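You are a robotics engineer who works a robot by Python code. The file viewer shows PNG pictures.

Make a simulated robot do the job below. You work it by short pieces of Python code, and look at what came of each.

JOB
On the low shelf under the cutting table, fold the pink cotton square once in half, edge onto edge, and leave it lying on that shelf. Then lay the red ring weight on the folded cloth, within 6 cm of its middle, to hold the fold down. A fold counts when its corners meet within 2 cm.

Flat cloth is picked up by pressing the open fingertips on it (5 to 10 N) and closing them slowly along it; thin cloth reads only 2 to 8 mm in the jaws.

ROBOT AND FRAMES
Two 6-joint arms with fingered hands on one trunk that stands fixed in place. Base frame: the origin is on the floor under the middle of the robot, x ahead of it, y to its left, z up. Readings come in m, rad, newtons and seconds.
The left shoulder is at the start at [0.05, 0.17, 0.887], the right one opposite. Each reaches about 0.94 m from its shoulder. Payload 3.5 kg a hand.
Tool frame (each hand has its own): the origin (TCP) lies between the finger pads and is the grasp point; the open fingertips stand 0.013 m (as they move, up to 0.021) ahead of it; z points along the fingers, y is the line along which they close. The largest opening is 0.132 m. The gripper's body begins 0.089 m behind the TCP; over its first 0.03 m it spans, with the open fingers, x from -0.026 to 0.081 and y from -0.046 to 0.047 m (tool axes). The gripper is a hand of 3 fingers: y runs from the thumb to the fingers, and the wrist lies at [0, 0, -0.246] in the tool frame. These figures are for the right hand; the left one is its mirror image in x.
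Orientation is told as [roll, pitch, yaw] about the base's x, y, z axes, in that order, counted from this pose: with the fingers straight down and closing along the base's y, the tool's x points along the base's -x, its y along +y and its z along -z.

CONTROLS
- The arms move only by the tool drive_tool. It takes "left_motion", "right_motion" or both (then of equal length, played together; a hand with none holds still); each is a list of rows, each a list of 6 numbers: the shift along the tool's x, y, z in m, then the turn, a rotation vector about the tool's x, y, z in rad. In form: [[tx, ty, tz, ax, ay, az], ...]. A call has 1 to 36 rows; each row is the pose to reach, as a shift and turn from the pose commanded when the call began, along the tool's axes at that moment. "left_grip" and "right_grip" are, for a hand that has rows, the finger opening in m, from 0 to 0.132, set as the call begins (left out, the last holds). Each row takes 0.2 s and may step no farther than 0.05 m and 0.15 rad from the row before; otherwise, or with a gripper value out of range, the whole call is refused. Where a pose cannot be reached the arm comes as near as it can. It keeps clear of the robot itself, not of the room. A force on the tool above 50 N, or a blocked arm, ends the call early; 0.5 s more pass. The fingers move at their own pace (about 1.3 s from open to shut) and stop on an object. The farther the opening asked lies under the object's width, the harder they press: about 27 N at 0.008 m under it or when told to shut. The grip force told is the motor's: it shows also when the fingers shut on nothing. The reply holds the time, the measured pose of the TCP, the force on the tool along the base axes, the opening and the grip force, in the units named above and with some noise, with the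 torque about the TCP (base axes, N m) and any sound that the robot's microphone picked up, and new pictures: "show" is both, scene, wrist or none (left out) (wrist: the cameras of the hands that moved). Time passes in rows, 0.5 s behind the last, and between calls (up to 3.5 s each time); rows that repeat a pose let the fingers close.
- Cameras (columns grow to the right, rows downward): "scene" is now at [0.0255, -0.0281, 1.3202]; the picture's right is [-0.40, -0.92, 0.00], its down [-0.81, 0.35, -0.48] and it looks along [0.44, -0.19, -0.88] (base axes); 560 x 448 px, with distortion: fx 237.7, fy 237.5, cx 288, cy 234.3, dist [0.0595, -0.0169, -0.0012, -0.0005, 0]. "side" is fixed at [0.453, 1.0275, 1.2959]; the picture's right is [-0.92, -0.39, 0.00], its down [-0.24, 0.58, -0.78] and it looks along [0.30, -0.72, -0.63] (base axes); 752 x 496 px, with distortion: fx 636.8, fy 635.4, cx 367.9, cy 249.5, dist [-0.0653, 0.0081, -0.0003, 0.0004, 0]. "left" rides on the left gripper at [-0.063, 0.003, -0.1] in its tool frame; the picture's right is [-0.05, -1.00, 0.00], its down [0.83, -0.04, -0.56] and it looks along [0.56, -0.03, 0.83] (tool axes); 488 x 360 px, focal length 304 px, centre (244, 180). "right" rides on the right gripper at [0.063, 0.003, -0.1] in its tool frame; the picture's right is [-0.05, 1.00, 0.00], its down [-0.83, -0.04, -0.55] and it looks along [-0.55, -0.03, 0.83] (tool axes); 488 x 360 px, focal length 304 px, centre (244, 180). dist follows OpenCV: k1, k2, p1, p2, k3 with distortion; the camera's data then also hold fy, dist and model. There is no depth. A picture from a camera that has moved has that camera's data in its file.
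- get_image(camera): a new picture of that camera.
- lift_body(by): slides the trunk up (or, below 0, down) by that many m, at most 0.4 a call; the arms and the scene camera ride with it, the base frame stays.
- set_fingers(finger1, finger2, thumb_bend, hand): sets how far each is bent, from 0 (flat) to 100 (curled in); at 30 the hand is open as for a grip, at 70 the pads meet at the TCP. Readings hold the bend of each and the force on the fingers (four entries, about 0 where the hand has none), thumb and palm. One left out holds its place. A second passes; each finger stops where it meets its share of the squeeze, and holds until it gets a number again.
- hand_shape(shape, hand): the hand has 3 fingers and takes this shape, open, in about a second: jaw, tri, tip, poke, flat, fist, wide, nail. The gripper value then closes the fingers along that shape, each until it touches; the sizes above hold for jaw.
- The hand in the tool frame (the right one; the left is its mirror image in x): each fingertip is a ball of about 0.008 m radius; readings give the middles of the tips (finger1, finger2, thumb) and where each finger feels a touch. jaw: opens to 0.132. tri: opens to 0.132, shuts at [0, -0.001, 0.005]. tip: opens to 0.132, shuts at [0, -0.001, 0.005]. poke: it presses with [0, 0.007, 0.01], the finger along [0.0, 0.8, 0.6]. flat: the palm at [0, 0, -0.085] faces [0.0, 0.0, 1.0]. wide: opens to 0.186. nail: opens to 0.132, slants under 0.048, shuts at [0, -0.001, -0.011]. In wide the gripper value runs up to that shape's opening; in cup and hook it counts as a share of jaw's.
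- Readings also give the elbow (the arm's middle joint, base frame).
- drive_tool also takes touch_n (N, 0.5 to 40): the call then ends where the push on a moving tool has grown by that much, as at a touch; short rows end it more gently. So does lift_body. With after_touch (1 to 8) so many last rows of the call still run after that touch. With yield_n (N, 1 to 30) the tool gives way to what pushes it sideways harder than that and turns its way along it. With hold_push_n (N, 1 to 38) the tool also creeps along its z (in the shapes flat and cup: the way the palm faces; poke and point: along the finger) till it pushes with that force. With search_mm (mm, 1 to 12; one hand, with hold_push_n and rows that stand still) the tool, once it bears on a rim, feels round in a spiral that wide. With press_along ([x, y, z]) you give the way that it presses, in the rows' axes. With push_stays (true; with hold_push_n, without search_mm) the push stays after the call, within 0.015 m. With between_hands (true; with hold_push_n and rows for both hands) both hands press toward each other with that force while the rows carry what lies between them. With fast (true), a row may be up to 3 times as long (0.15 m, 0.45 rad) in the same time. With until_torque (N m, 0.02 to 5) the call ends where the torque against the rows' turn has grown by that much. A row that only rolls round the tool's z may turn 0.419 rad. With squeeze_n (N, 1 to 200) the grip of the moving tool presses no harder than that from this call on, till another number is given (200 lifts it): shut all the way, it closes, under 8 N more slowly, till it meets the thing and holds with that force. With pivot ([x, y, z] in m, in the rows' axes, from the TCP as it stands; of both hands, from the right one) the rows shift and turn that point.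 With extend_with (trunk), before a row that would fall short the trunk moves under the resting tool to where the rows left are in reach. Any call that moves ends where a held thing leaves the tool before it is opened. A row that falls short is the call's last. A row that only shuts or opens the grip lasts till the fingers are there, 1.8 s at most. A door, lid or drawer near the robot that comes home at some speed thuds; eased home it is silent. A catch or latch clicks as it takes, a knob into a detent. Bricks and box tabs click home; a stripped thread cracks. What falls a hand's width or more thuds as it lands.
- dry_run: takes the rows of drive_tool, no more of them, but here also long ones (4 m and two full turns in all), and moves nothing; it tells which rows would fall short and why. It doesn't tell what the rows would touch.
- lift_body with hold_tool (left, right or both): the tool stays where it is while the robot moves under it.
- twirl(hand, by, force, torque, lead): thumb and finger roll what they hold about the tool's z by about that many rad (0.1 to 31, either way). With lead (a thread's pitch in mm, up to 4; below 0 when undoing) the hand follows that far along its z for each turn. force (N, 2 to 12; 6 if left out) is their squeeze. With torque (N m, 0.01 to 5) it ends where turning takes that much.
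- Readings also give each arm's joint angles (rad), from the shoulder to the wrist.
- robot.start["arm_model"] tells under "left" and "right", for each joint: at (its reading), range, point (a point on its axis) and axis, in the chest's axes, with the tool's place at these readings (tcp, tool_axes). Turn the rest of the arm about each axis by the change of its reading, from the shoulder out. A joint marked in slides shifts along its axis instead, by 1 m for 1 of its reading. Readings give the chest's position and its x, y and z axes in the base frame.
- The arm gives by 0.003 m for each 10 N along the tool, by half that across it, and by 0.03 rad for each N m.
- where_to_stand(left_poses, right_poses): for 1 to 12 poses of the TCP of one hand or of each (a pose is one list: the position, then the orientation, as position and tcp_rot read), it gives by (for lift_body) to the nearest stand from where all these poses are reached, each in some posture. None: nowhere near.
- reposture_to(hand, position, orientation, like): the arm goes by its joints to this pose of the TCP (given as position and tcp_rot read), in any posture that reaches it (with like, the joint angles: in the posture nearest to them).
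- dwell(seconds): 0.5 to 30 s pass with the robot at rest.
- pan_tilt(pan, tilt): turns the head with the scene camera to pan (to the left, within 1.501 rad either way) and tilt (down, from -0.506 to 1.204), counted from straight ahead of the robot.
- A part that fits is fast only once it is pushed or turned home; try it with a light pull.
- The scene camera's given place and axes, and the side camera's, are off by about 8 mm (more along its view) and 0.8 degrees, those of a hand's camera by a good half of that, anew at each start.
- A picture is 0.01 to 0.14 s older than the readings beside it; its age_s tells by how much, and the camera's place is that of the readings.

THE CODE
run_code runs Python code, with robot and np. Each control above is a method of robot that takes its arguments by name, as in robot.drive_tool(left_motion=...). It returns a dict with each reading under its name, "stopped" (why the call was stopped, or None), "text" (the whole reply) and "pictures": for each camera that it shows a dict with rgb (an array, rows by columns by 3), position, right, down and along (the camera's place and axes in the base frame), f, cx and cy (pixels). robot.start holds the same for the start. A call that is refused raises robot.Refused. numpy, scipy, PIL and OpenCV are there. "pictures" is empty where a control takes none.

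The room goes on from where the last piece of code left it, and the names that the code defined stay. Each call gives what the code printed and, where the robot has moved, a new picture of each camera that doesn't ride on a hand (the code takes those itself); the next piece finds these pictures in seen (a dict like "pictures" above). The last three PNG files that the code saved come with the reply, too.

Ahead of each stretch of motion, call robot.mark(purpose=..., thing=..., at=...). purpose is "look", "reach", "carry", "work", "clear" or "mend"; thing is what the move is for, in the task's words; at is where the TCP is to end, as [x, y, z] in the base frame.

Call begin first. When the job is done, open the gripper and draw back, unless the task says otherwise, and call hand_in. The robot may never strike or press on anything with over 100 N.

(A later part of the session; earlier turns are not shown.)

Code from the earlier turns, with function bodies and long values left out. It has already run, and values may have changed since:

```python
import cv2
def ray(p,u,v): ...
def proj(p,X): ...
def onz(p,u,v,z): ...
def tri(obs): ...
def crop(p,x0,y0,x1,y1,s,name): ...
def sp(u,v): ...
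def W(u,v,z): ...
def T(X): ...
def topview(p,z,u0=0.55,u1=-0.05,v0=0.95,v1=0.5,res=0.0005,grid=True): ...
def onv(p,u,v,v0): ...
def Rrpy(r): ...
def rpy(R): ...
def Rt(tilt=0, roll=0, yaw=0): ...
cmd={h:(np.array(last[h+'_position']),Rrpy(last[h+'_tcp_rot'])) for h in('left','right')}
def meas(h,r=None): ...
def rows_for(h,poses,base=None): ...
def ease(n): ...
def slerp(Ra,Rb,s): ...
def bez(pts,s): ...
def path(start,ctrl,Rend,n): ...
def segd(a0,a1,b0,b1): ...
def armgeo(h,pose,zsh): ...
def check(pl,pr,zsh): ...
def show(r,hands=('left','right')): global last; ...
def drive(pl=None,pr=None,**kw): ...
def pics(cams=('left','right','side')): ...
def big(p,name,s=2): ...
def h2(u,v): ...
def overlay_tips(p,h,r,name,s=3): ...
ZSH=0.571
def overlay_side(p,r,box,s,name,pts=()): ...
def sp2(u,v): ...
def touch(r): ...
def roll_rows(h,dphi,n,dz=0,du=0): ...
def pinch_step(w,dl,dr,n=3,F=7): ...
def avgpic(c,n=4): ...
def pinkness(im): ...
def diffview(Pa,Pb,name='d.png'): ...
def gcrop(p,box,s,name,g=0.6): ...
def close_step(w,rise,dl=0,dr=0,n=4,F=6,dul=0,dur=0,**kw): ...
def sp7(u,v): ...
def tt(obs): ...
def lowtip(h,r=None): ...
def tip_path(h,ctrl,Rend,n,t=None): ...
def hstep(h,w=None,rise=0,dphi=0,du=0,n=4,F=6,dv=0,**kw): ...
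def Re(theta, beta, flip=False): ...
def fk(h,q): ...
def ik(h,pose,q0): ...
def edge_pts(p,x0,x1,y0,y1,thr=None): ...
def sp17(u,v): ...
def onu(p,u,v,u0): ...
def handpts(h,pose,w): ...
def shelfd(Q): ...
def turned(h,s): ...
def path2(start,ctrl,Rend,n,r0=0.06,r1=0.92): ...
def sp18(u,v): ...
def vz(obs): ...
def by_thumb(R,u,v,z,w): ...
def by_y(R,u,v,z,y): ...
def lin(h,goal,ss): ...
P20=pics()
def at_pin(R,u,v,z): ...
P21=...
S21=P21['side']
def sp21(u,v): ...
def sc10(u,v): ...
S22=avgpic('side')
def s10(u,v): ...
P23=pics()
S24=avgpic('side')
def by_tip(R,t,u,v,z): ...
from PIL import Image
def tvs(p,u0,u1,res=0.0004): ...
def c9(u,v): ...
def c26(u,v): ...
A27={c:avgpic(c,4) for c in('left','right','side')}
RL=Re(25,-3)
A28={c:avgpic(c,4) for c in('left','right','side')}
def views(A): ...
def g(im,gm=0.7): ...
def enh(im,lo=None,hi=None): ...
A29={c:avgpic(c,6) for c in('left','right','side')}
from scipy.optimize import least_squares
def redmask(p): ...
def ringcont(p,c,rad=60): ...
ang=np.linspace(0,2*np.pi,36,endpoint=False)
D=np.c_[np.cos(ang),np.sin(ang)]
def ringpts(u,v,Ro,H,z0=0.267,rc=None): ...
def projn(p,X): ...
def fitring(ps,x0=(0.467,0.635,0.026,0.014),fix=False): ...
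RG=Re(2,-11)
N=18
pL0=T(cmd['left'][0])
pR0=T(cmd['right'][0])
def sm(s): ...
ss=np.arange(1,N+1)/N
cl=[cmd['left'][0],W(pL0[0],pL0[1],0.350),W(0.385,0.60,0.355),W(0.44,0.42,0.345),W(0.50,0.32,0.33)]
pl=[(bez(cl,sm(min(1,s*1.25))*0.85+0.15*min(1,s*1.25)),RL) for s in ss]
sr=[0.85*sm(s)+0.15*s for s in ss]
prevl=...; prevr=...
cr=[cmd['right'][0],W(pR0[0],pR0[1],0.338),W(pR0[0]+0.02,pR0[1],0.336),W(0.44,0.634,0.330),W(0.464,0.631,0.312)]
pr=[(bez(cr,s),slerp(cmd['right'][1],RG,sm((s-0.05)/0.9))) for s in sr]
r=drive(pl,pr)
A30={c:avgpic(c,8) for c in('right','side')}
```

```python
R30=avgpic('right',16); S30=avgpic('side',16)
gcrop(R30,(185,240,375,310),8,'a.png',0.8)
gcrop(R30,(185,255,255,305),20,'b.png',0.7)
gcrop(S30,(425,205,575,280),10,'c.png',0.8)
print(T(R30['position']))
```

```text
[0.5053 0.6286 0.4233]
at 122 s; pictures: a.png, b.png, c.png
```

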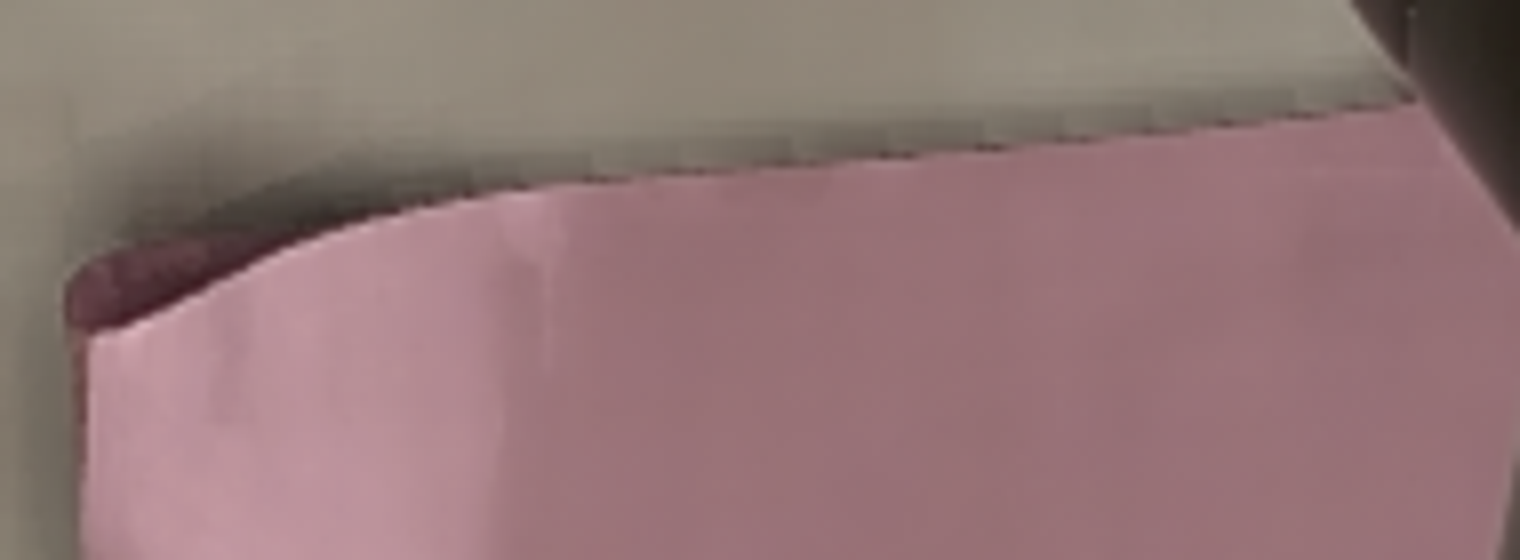

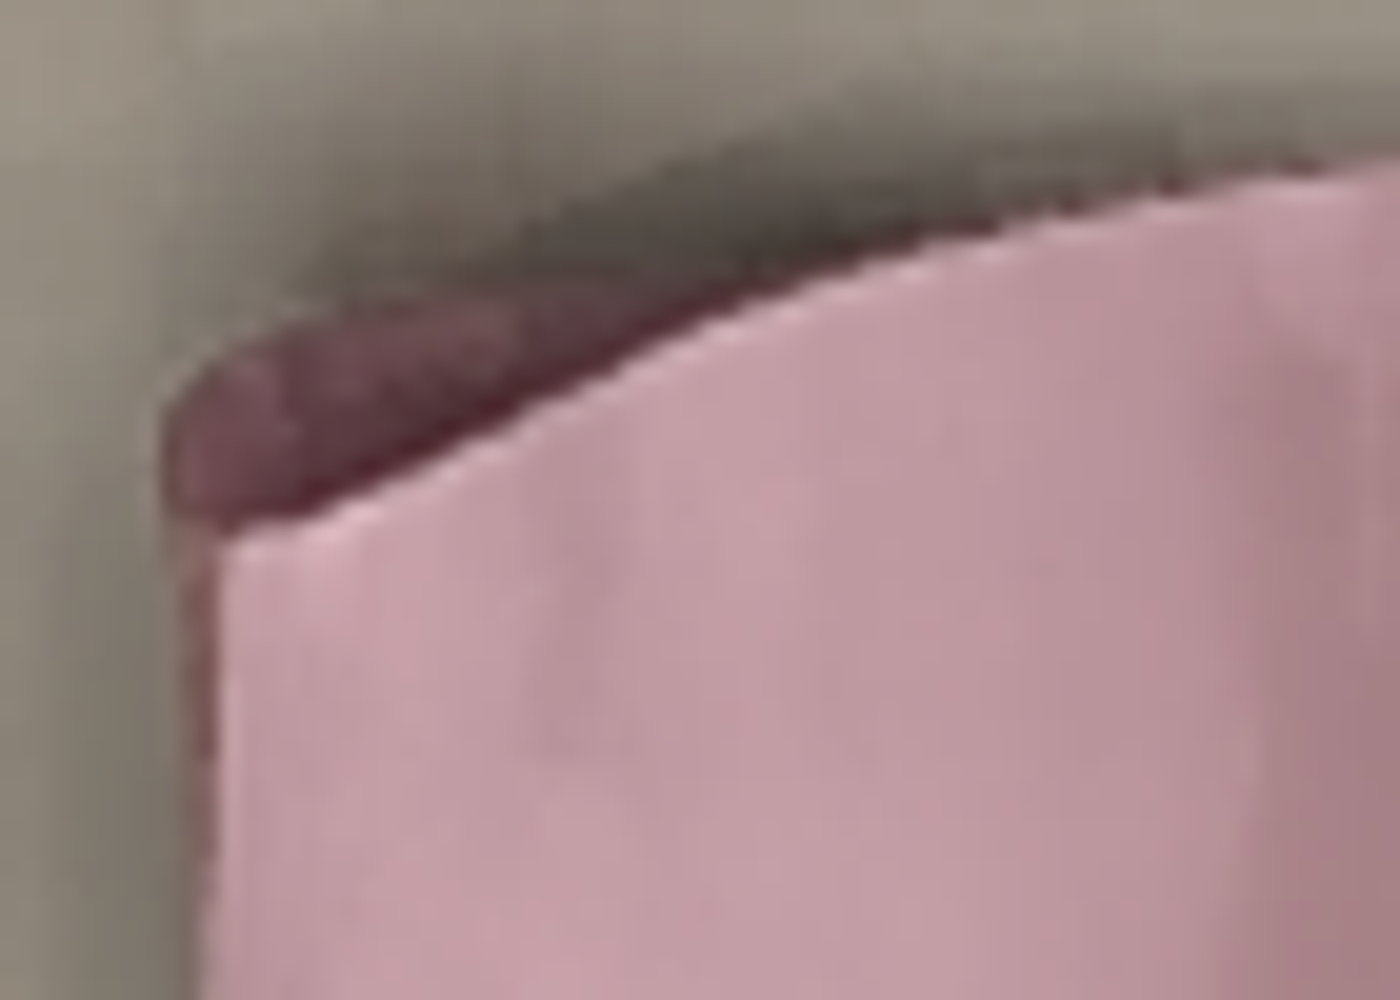

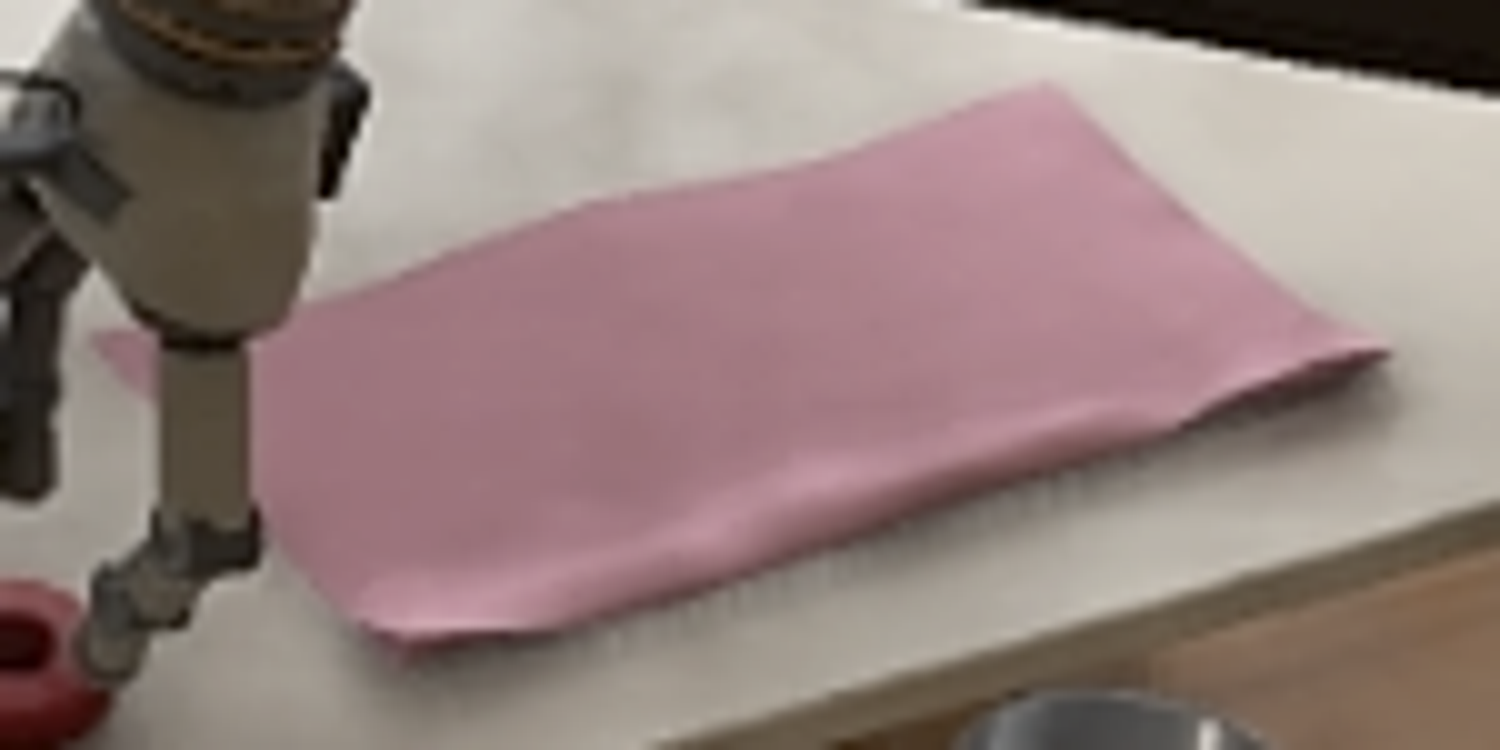

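```python
gp=(W(0.4655,0.6305,0.2805),RG)
print(check(cmd['left'],gp,ZSH))
robot.mark(purpose='reach',thing='red ring weight',at=list(map(float,W(0.4655,0.6305,0.283))))
pr=[(W(0.4648,0.6307,0.308),RG)]+[(W(0.4655,0.6305,z),RG) for z in (0.303,0.298,0.293,0.289,0.286,0.284,0.2825,0.2815,0.2805)]
r=drive(None,pr,right_grip=0.076,squeeze_n=15,touch_n=2,show='wrist'); show(r,('right',)); touch(r)
R31=r['pictures']['right']
Image.fromarray(R31['rgb']).resize((976,720),Image.LANCZOS).save('r.png')
print(fitring([R31]))
```

```text
left L=0.448 apron=0.294 leg=0.550 | right L=0.688 apron=0.098 leg=0.208 | arms 0.312
t 124.7 stopped stopped in row 9 (right hand): the force on the tool changed by as much as was asked; the commanded pose now lies on the row's line, as far along as the tool got chest [0.0005, -0.0004, 0.5705]
right uvz [0.4661 0.63   0.2849] cmd err [0. 0. 0.] roterr [0. 0. 0.] F [ 0.1414 -0.2828  0.6   ] Tq [-0.0071  0.0212  0.02  ] w 0.0763 gf 0.1 ff [0.0, 0.0, 0.0, 0.1, 0.1, 0.1]
    tips [[(0.4789), (0.6765), (0.2837)], [(0.4553), (0.6763), (0.2788)], [(0.4673), (0.5836), (0.2797)]] tool [[0.0122, 0.0464, 0.0053], [-0.0119, 0.0461, 0.0057], [0.0005, -0.0465, 0.0036]]
stopped in row 9 (right hand): the force on the tool changed by as much as was asked; the commanded pose now lies on the row's line, as far along as the tool got
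(array([0.4672, 0.6296, 0.0263, 0.0076]), np.float64(0.35))
at 125 s; pictures: scene, side, r.png
```

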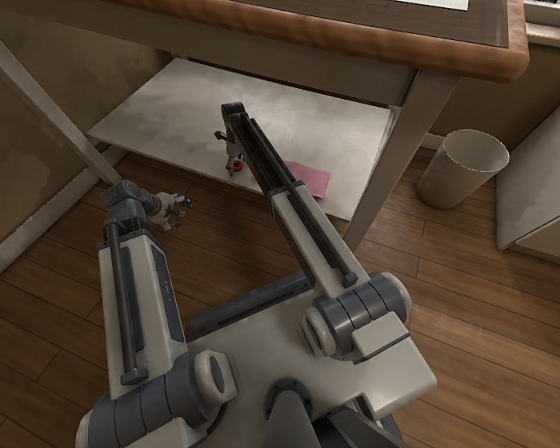

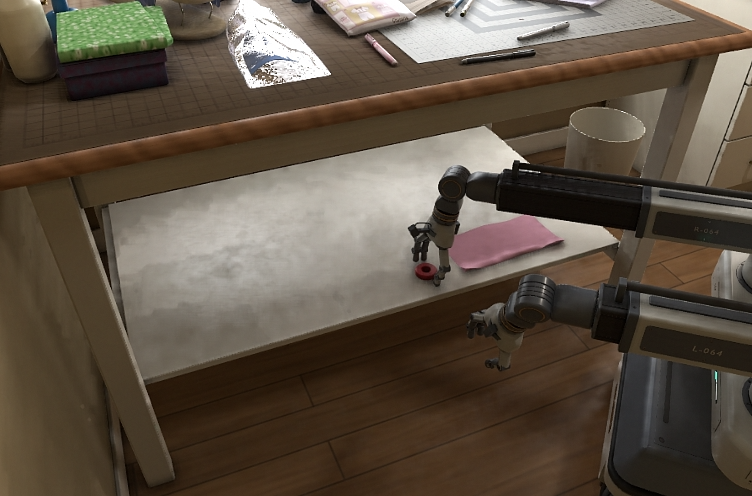

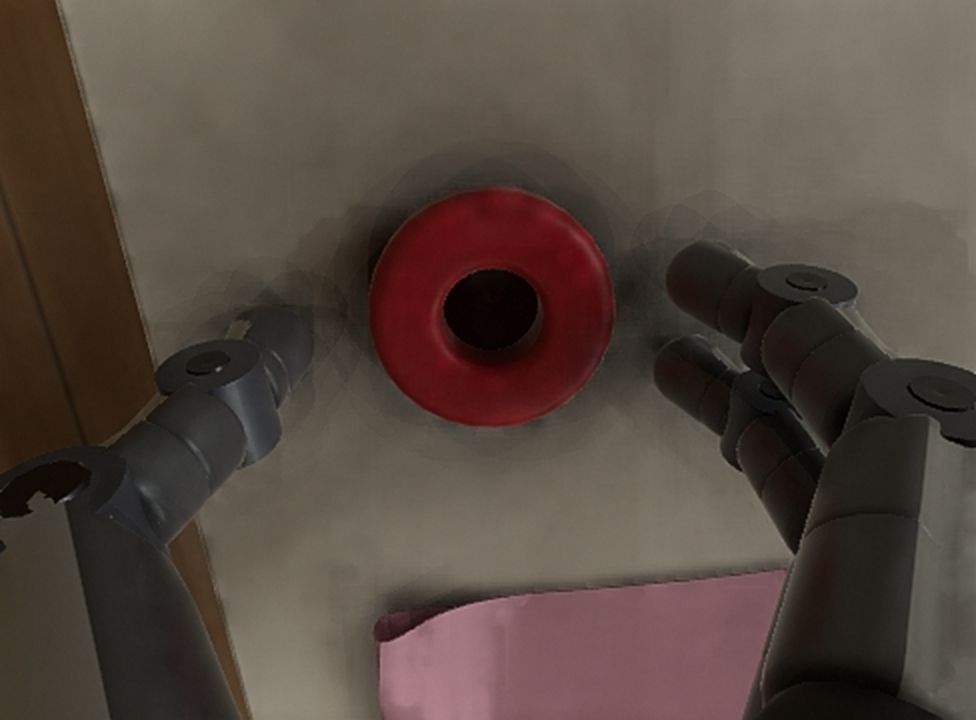

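```python
p0=T(cmd['right'][0])
pr=[(W(p0[0],p0[1],0.2838),cmd['right'][1])]*3
robot.mark(purpose='reach',thing='red ring weight',at=list(map(float,pr[-1][0])))
r=drive(None,pr,right_grip=0.036,squeeze_n=14,show='wrist'); show(r,('right',)); touch(r); print(r['text'][:1500])
R32=r['pictures']['right']
Image.fromarray(R32['rgb']).resize((976,720),Image.LANCZOS).save('r.png')
```

```text
t 125.8 stopped None chest [0.0004, -0.0003, 0.5705]
right uvz [0.4662 0.6304 0.2835] cmd err [ 0.0001  0.0004 -0.0003] roterr [0. 0. 0.] F [1.4849 0.2121 2.8   ] Tq [-0.0141 -0.0424  0.03  ] w 0.0497 gf 14.1 ff [5.6, 5.7, 0.0, 0.0, 9.4, 0.0]
    tips [[(0.4787), (0.6646), (0.2822)], [(0.4549), (0.6606), (0.2775)], [(0.4661), (0.597), (0.2789)]] tool [[0.0119, 0.0341, 0.0049], [-0.0124, 0.03, 0.0049], [-0.0008, -0.0335, 0.0033]]
right_touch: [[0.0109, 0.0266, 0.0049], [-0.0135, 0.0273, 0.009], [-0.001, -0.0283, 0.0045]]
time_s: 125.8
left_position: [0.579, 0.1273, 0.3308]
left_tcp_rot: [0.442, 0.045, -2.334]
left_wrist_force: [0.6, -0.3, -0.1]
left_mean force: [-0.08, -0.15, 0.0]
left_ft_torque: [0.02, 0.01, 0.01]
left_gripper_width: 0.05
left_gripper_force: 0.1
left_shape: wide
left_bend: [55.0, 55.0, 55.0]
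left_finger forces: [0.0, 0.0, 0.0, 0.1, 0.0, 0.0]
left_fingertips: [[-0.0116, 0.0324, 0.0055], [0.0115, 0.033, 0.0049], [-0.0006, -0.0346, 0.0039]]
left_joint angles: [0.054, 1.531, 0.0, 0.026, 0.309, -1.203, -0.892]
left_elbow: [0.3954, 0.185, 0.5572]
right_position: [0.7754, -0.1161, 0.2835]
right_tcp_rot: [0.038, 0.189, -2.351]
right_wrist_force: [1.2, 0.9, 2.8]
right_mean force: [-0.39, 0.33, 2.91]
right_ft_torque: [-0.04, 0.02, 0.03]
right_gripper_width: 0.0497
right_gripper_force: 14.1
right_shape: wide
right_bend: [55.0, 57.0, 54.0]
right_finger forces: [5.6, 5.7, 0.0, 0.0, 9.4, 0.0]
right_fingertips: [[0.0119, 0.0341, 0.0049], [-0.0124, 0.03, 0.0049], [-0.0008, -0.0335, 0.0033]]
right_touch: [[0.0109, 0.0266, 0.0049], [-0.0135, 0.0273, 0.009], [-0.001, -0.0283, 0.0045]]
right_joint angles: [-0.038, 1.506, 0.0, 0.267, 0.103, -1.34, 0.806]
right_elbow: [0.6384, -0.1444, 0.5314]
right joints allow a turn about the tool's z of: [2.094, -3.665]
trunk travel left (down, up): [-0.057, 0.653]
chest position: [0.0004, -0.0003, 0.5705]
chest axes: [[1.0, 0.0, -0.0009], [0.0, 1.0, -0.0001], [0.0009, 0.0001, 1.0]]
head pan, tilt: [-0.407, 1.068]
at 126 s; pictures: scene, side, r.png
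```

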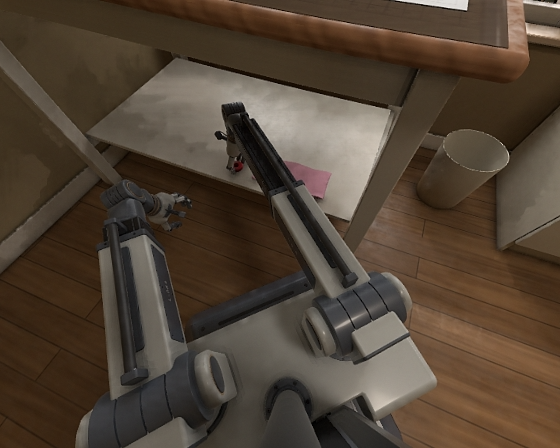

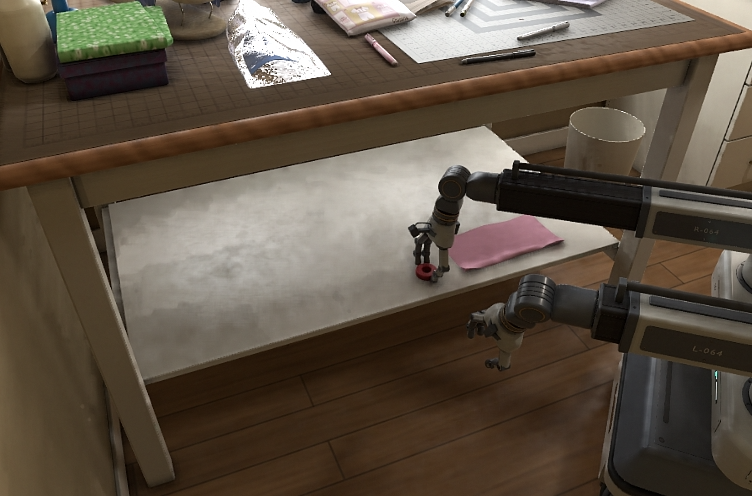

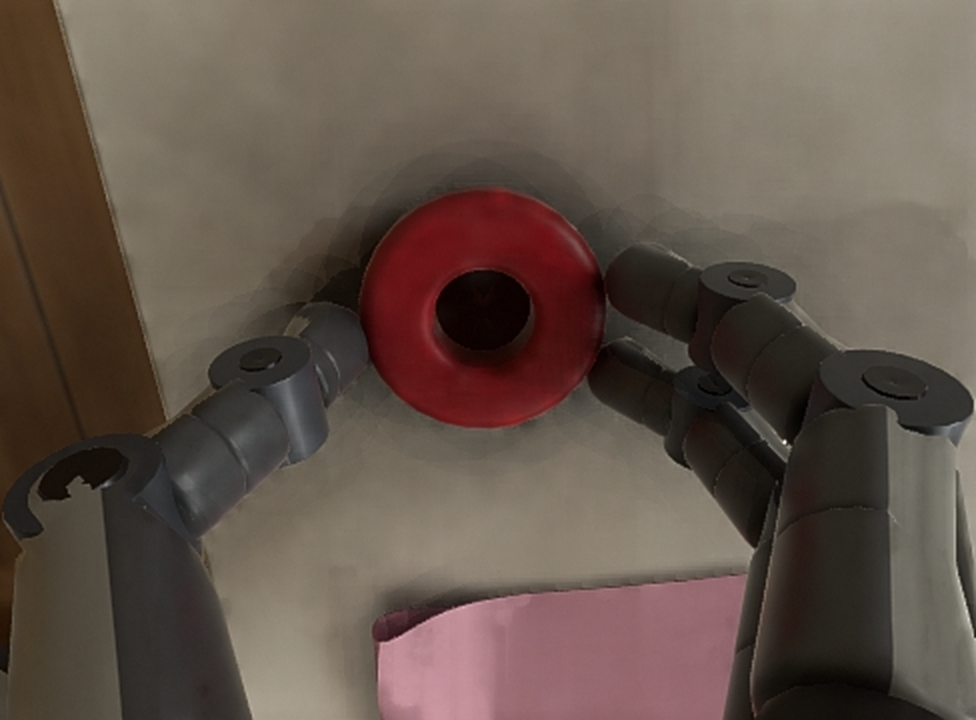

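```python
p0=T(cmd['right'][0]); Rc=cmd['right'][1]
ctrl=[cmd['right'][0],W(p0[0],p0[1],0.320),W(p0[0]-0.01,p0[1],0.325),W(0.245,0.671,0.330),W(0.233,0.671,0.315),W(0.233,0.671,0.296)]
n=17
pr=[(bez(ctrl,0.8*sm(s)+0.2*s),Rc) for s in np.arange(1,n+1)/n]
prev=cmd['right']
ok=True
for b in pr:
    print(T(b[0]),'%.3f'%np.linalg.norm(b[0]-prev[0]),check(cmd['left'],b,ZSH)[40:]); prev=b
d=robot.dry_run(right_motion=rows_for('right',pr)); print(d['text'])
if 'every row is in reach' in d['text']:
    robot.mark(purpose='carry',thing='red ring weight',at=list(map(float,W(0.233,0.671,0.2875))))
    r=drive(None,pr,show='wrist'); show(r,('right',)); touch(r)
    R33=r['pictures']['right']
    Image.fromarray(R33['rgb']).resize((976,720),Image.LANCZOS).save('r.png')
    S33=avgpic('side',6); gcrop(S33,(425,205,575,280),10,'s.png',0.8)
```

```text
[0.466  0.63   0.2873] 0.003 ht L=0.688 apron=0.094 leg=0.209 | arms 0.311
[0.4655 0.63   0.2927] 0.006 ht L=0.687 apron=0.090 leg=0.209 | arms 0.311
[0.4633 0.6303 0.2992] 0.007 ht L=0.685 apron=0.085 leg=0.208 | arms 0.312
[0.4576 0.6312 0.3058] 0.009 ht L=0.682 apron=0.081 leg=0.206 | arms 0.314
[0.446  0.6332 0.3117] 0.013 ht L=0.674 apron=0.076 leg=0.203 | arms 0.318
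[0.4268 0.6366 0.3165] 0.020 ht L=0.663 apron=0.073 leg=0.197 | arms 0.325
[0.4    0.6414 0.3199] 0.027 ht L=0.648 apron=0.071 leg=0.188 | arms 0.337
[0.3675 0.6473 0.3217] 0.033 ht L=0.631 apron=0.069 leg=0.176 | arms 0.340
[0.3328 0.6536 0.3219] 0.035 ht L=0.614 apron=0.069 leg=0.162 | arms 0.340
[0.3002 0.6595 0.3205] 0.033 ht L=0.600 apron=0.070 leg=0.148 | arms 0.340
[0.2731 0.6644 0.3178] 0.028 ht L=0.589 apron=0.072 leg=0.135 | arms 0.340
[0.2537 0.6677 0.314 ] 0.020 ht L=0.582 apron=0.074 leg=0.126 | arms 0.340
[0.2418 0.6697 0.3096] 0.013 ht L=0.578 apron=0.077 leg=0.120 | arms 0.340
[0.2359 0.6706 0.3051] 0.008 ht L=0.576 apron=0.080 leg=0.117 | arms 0.340
[0.2336 0.6709 0.301 ] 0.005 ht L=0.576 apron=0.083 leg=0.116 | arms 0.340
[0.2331 0.671  0.2979] 0.003 ht L=0.575 apron=0.084 leg=0.116 | arms 0.340
[0.233 0.671 0.296] 0.002 ht L=0.576 apron=0.086 leg=0.116 | arms 0.340
every row is in reach
right fingertips at the last pose, as now bent (base frame): [[0.672, -0.325, 0.293], [0.654, -0.34, 0.289], [0.617, -0.287, 0.291]]
t 129.7 stopped None chest [0.0005, -0.0005, 0.5705]
right uvz [0.2329 0.673  0.2941] cmd err [-0.0001  0.002  -0.0019] roterr [0. 0. 0.] F [-0.0707 -0.2121 -1.2   ] Tq [-0.0141  0.      0.02  ] w 0.0486 gf 14.0 ff [6.8, 5.4, 0.0, 0.0, 12.1, 0.0]
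    tips [[(0.2454), (0.7072), (0.2928)], [(0.2215), (0.7032), (0.2881)], [(0.234), (0.6395), (0.2893)]] tool [[0.0119, 0.0341, 0.0049], [-0.0124, 0.03, 0.0049], [0.0004, -0.0336, 0.0037]]
right_touch: [[0.0114, 0.0274, 0.0045], [-0.0113, 0.025, 0.0044], [-0.0005, -0.0277, 0.0037]]
at 130 s; pictures: scene, side, r.png, s.png
```

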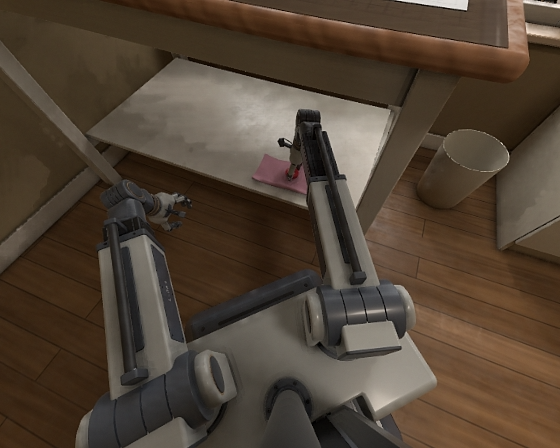

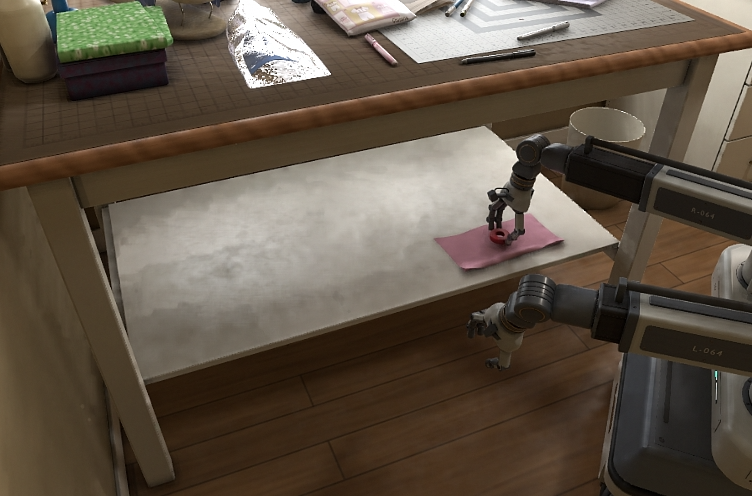

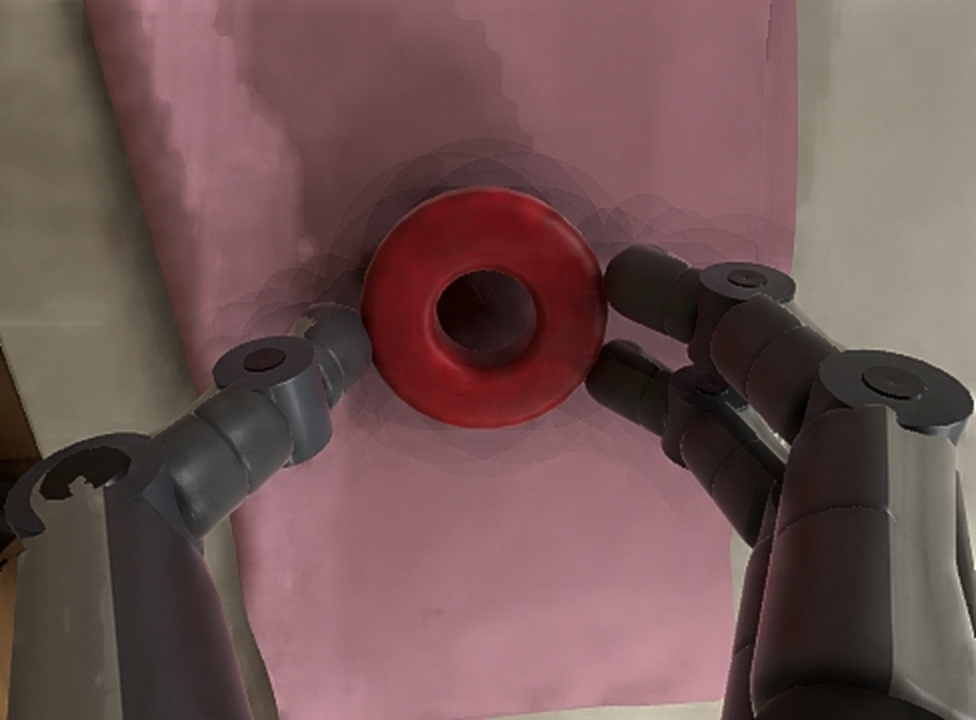

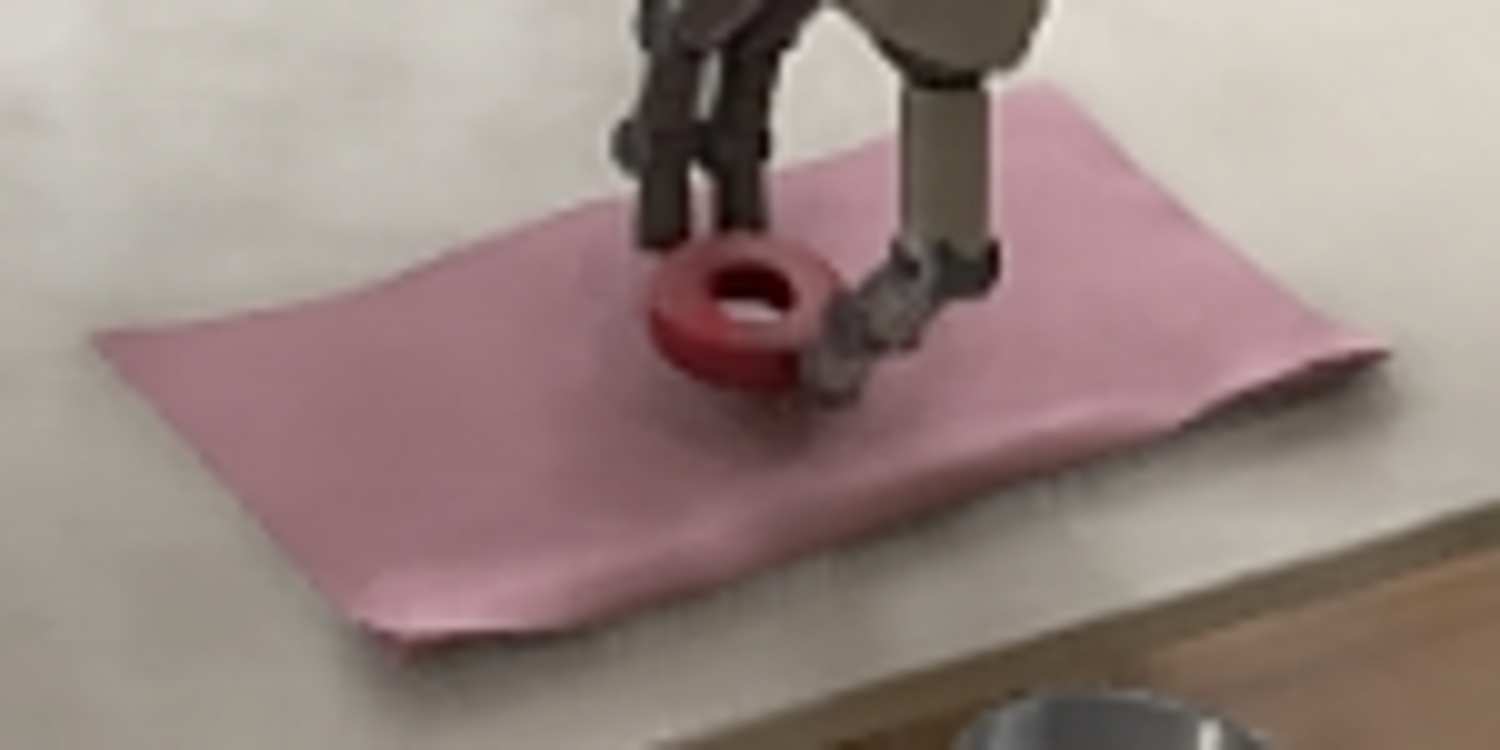

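```python
R33=avgpic('right',16)
print(T(R33['position']))
a=topview(R33,0.269,0.32,0.04,0.78,0.57,0.00025)
Image.fromarray(g(a,0.8)).save('a.png')
gcrop(R33,(340,0,420,140),8,'b.png',0.8)
Image.fromarray(enh(topview(R33,0.269,0.32,0.04,0.78,0.68,0.0002,False))).save('c.png')
```

```text
[0.2761 0.6705 0.4049]
at 130 s; pictures: a.png, b.png, c.png
```

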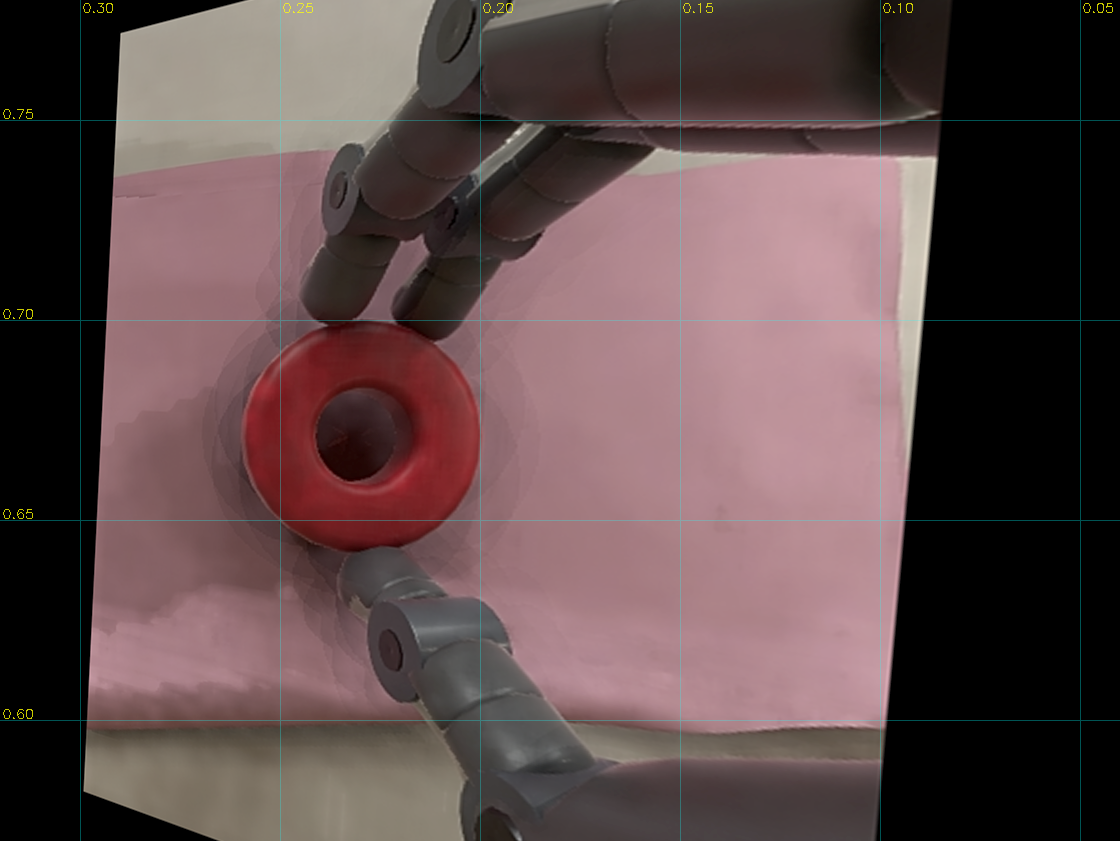

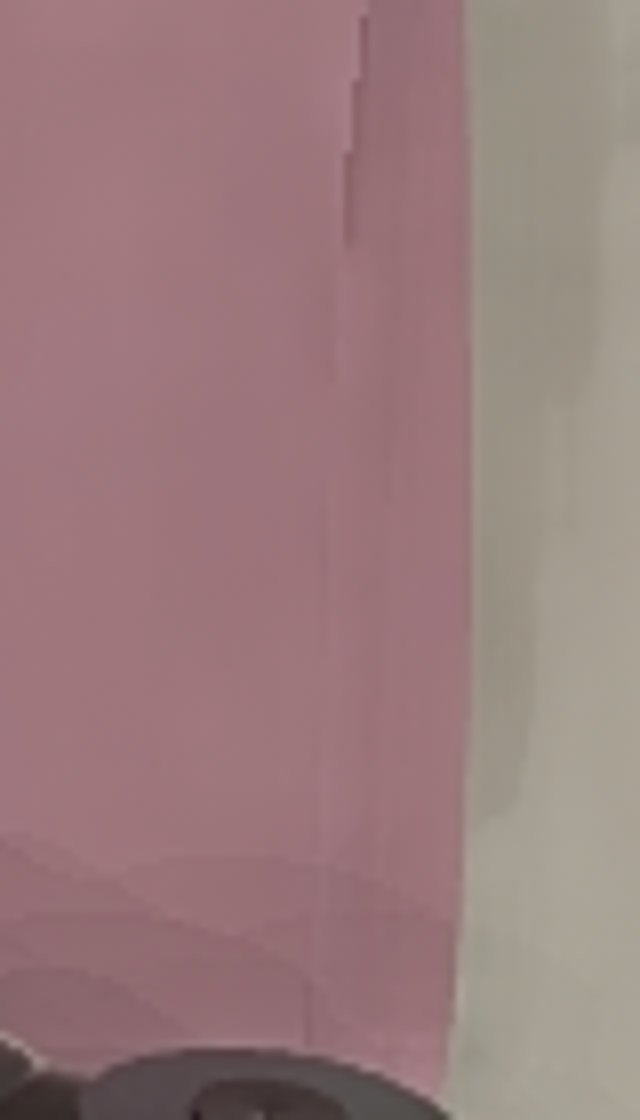

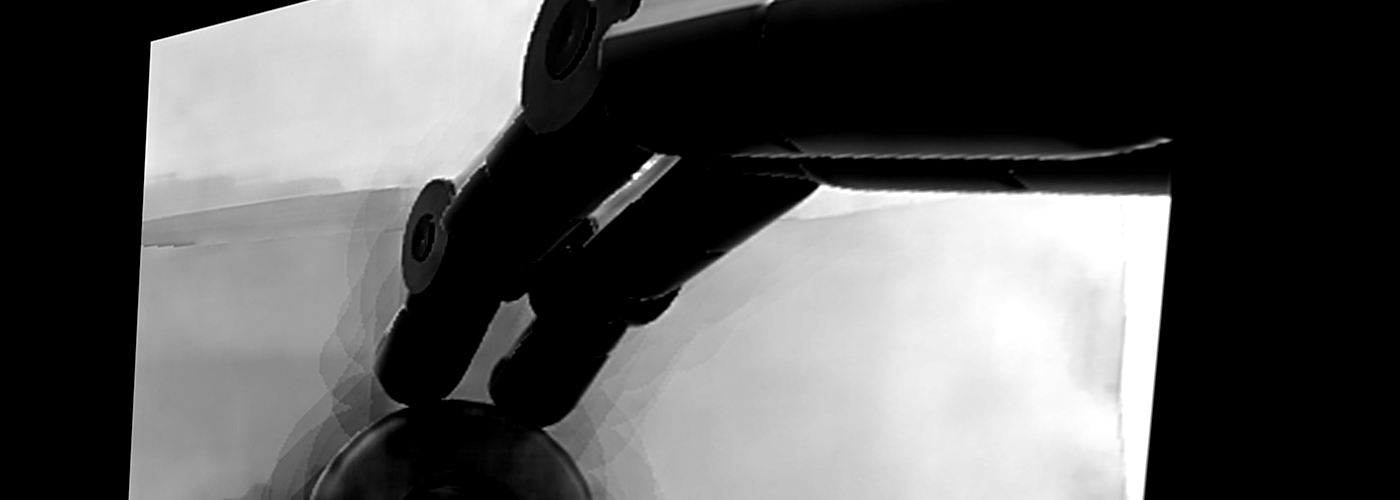

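```python
S33=avgpic('side',24)
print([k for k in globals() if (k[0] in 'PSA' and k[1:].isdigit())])
import matplotlib; matplotlib.use('Agg'); import matplotlib.pyplot as plt
def faredge(p,z=0.268,v0=0.78,v1=0.72):
    res=0.0005; im=topview(p,z,0.40,0.07,v0,v1,res,False).astype(float)
    G=im[...,1]; out=[]
    us=np.arange(0.40,0.07,-res)
    for j in range(0,len(us),4):
        c=G[:,j]; pk=im[:,j,0]-im[:,j,1]
        hi=np.median(c[:12]); 
        i0=np.argmax(pk>18) if (pk>18).any() else None
        if i0 is None or i0<14 or i0>len(c)-14 or hi<120 or c[:i0-6].min()<hi-22: out.append((us[j],np.nan)); continue
        lo=np.median(c[i0+6:i0+14]); hi=np.median(c[i0-14:i0-7]); t=(hi+lo)/2
        k=i0-7+np.argmax(c[i0-7:]<t); f=(c[k-1]-t)/(c[k-1]-c[k]+1e-9)
        out.append((us[j],v0-(k-1+f)*res))
    return np.array(out)
plt.figure(figsize=(14,8))
for nm,p in [('P21',P21['side']),('S22',S22),('P23',P23['side']),('S24',S24),('A27',A27['side']),('A29',A29['side']),('S30',S30),('S33',S33)]:
    e=faredge(p); plt.plot(e[:,0],e[:,1],'.-',label=nm)
plt.gca().invert_xaxis(); plt.grid(); plt.legend(); plt.savefig('a.png',dpi=90); plt.close()
Image.fromarray(np.vstack([g(topview(p,0.268,0.42,0.05,0.78,0.70,0.0003)) for p in (P21['side'],S22,A27['side'],S33)])).save('b.png')
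```

```text
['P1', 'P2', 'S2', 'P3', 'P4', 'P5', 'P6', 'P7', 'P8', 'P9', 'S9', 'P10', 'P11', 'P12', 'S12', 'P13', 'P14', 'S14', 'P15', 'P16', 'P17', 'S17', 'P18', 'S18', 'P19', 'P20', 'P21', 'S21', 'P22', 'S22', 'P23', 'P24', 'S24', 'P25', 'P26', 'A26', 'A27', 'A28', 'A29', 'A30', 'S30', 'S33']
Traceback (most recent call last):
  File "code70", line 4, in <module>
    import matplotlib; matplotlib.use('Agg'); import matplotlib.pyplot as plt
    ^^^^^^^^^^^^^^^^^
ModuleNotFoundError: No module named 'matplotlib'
at 130 s; pictures: none, as the robot has not moved
```

```python
def faredge(p,z=0.268,v0=0.785,v1=0.715):
    res=0.0005; im=topview(p,z,0.40,0.07,v0,v1,res,False).astype(float)
    G=im[...,1]; out=[]
    us=np.arange(0.40,0.07,-res)
    for j in range(20,len(us)-5,20):
        c=G[:,j-3:j+4].mean(1); pk=(im[:,j-3:j+4,0]-im[:,j-3:j+4,1]).mean(1)
        hi=np.median(c[:12]); 
        i0=np.argmax(pk>18) if (pk>18).any() else None
        if i0 is None or i0<14 or i0>len(c)-14 or hi<110 or c[:i0-8].min()<hi-25: out.append((us[j],np.nan)); continue
        lo=np.median(c[i0+6:i0+14]); hi=np.median(c[i0-14:i0-8]); t=(hi+lo)/2
        k=i0-8+np.argmax(c[i0-8:]<t); f=(c[k-1]-t)/(c[k-1]-c[k]+1e-9)
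        out.append((us[j],v0-(k-1+f)*res))
    return np.array(out)
L_=[('P20',P20['side']),('S21',S21),('S22',S22),('P23',P23['side']),('S24',S24),('A27',A27['side']),('A29',A29['side']),('S30',S30),('S33',S33)]
E=[faredge(p) for n_,p in L_]
print('u     '+' '.join('%6s'%n_ for n_,p in L_))
for i in range(len(E[0])): print('%.3f '%E[0][i,0]+' '.join('%6.1f'%(e[i,1]*1000) for e in E))
Image.fromarray(np.vstack([g(topview(p,0.268,0.42,0.05,0.78,0.71,0.0003)) for p in (P20['side'],S21,S22,A27['side'],S33)])).save('b.png')
```

```text
u        P20    S21    S22    P23    S24    A27    A29    S30    S33
0.390    nan    nan    nan    nan    nan    nan    nan    nan    nan
0.380    nan  745.9  745.7  745.9  767.5  764.8  752.5    nan  752.5
0.370    nan  746.9  747.2  747.1  766.9  764.5    nan    nan    nan
0.360    nan  747.1  747.0  747.0  762.8  761.8  747.3    nan  748.0
0.350    nan  747.2  747.1  747.4  761.0  758.4    nan    nan  745.7
0.340    nan  747.7  748.3    nan  758.0    nan    nan    nan  745.4
0.330    nan  748.1    nan    nan    nan    nan    nan    nan  744.2
0.320    nan  747.9    nan    nan    nan    nan    nan    nan  743.1
0.310    nan  748.4    nan    nan    nan    nan    nan    nan  743.2
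0.300    nan  749.1    nan    nan    nan    nan    nan    nan  744.1
0.290    nan  751.1    nan    nan    nan    nan    nan    nan  745.9
0.280    nan  753.7    nan    nan    nan    nan    nan  748.1  748.1
0.270    nan  754.0    nan    nan    nan    nan    nan  749.3  749.6
0.260    nan  754.2    nan    nan    nan    nan    nan  750.7  750.6
0.250    nan  755.2    nan    nan    nan    nan    nan  751.3  751.4
0.240    nan  757.0    nan    nan    nan    nan    nan  752.5  752.6
0.230    nan  757.1    nan    nan    nan    nan    nan  753.3  753.3
0.220    nan    nan    nan    nan    nan    nan    nan  752.4  750.7
0.210    nan    nan  755.0    nan    nan    nan    nan  751.1    nan
0.200    nan    nan  752.9  753.4    nan  752.6    nan  750.6    nan
0.190    nan    nan  752.7  752.7    nan  751.4    nan  749.0    nan
0.180    nan    nan  752.3    nan    nan  749.2    nan  747.7    nan
0.170    nan    nan  749.0    nan    nan  748.2    nan  747.1    nan
0.160    nan    nan  749.5    nan    nan    nan    nan  746.8    nan
0.150    nan    nan    nan    nan    nan    nan    nan  747.4  747.3
0.140    nan    nan    nan    nan    nan    nan    nan  749.4  748.7
0.130    nan    nan    nan    nan    nan    nan    nan  751.1    nan
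0.120    nan    nan    nan    nan    nan    nan    nan  751.9    nan
0.110    nan    nan    nan    nan    nan    nan    nan  753.3    nan
0.100    nan    nan    nan    nan    nan    nan    nan  754.4    nan
0.090    nan    nan    nan    nan    nan    nan    nan  754.5    nan
0.080    nan    nan    nan    nan    nan    nan    nan    nan    nan
at 130 s; pictures: b.png
```

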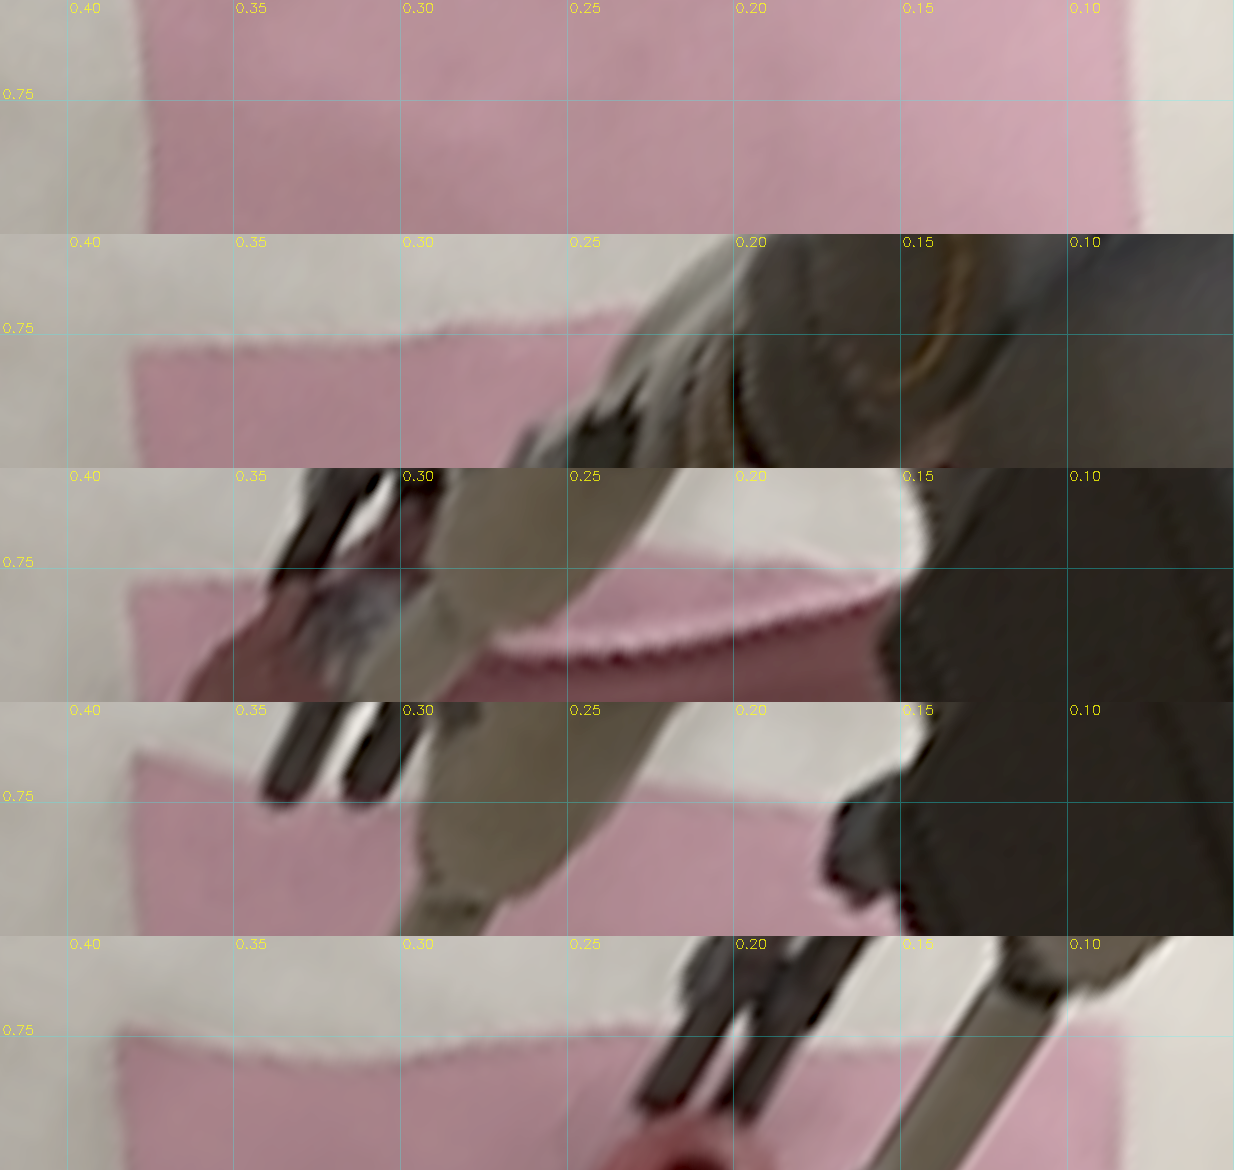

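```python
pr=[(W(0.233,0.671,z),Rc) for z in (0.2935,0.2915,0.290,0.289,0.288,0.287,0.286,0.285)]
robot.mark(purpose='carry',thing='red ring weight',at=list(map(float,W(0.233,0.672,0.287))))
r=drive(None,pr,touch_n=2,show='wrist'); show(r,('right',)); touch(r)
Image.fromarray(r['pictures']['right']['rgb']).resize((976,720),Image.LANCZOS).save('r.png')
S34=avgpic('side',6); gcrop(S34,(425,205,575,280),10,'s.png',0.8)
```

```text
t 132.0 stopped stopped in row 8 (right hand): the force on the tool changed by as much as was asked; the commanded pose now lies on the row's line, as far along as the tool got chest [0.0004, -0.0005, 0.5705]
right uvz [0.2319 0.6715 0.2843] cmd err [0. 0. 0.] roterr [0. 0. 0.] F [0.1414 0.     0.5   ] Tq [0.0283 0.     0.01  ] w 0.0486 gf 13.7 ff [6.9, 5.6, 0.0, 0.0, 12.5, 0.0]
    tips [[(0.2445), (0.7057), (0.283)], [(0.2206), (0.7017), (0.2783)], [(0.2331), (0.638), (0.2795)]] tool [[0.0119, 0.0341, 0.0049], [-0.0124, 0.03, 0.0049], [0.0004, -0.0336, 0.0037]]
right_touch: [[0.0118, 0.0273, 0.0047], [-0.0114, 0.0235, 0.0047], [-0.0006, -0.0272, 0.0045]]
stopped in row 8 (right hand): the force on the tool changed by as much as was asked; the commanded pose now lies on the row's line, as far along as the tool got
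at 132 s; pictures: scene, side, r.png, s.png
```

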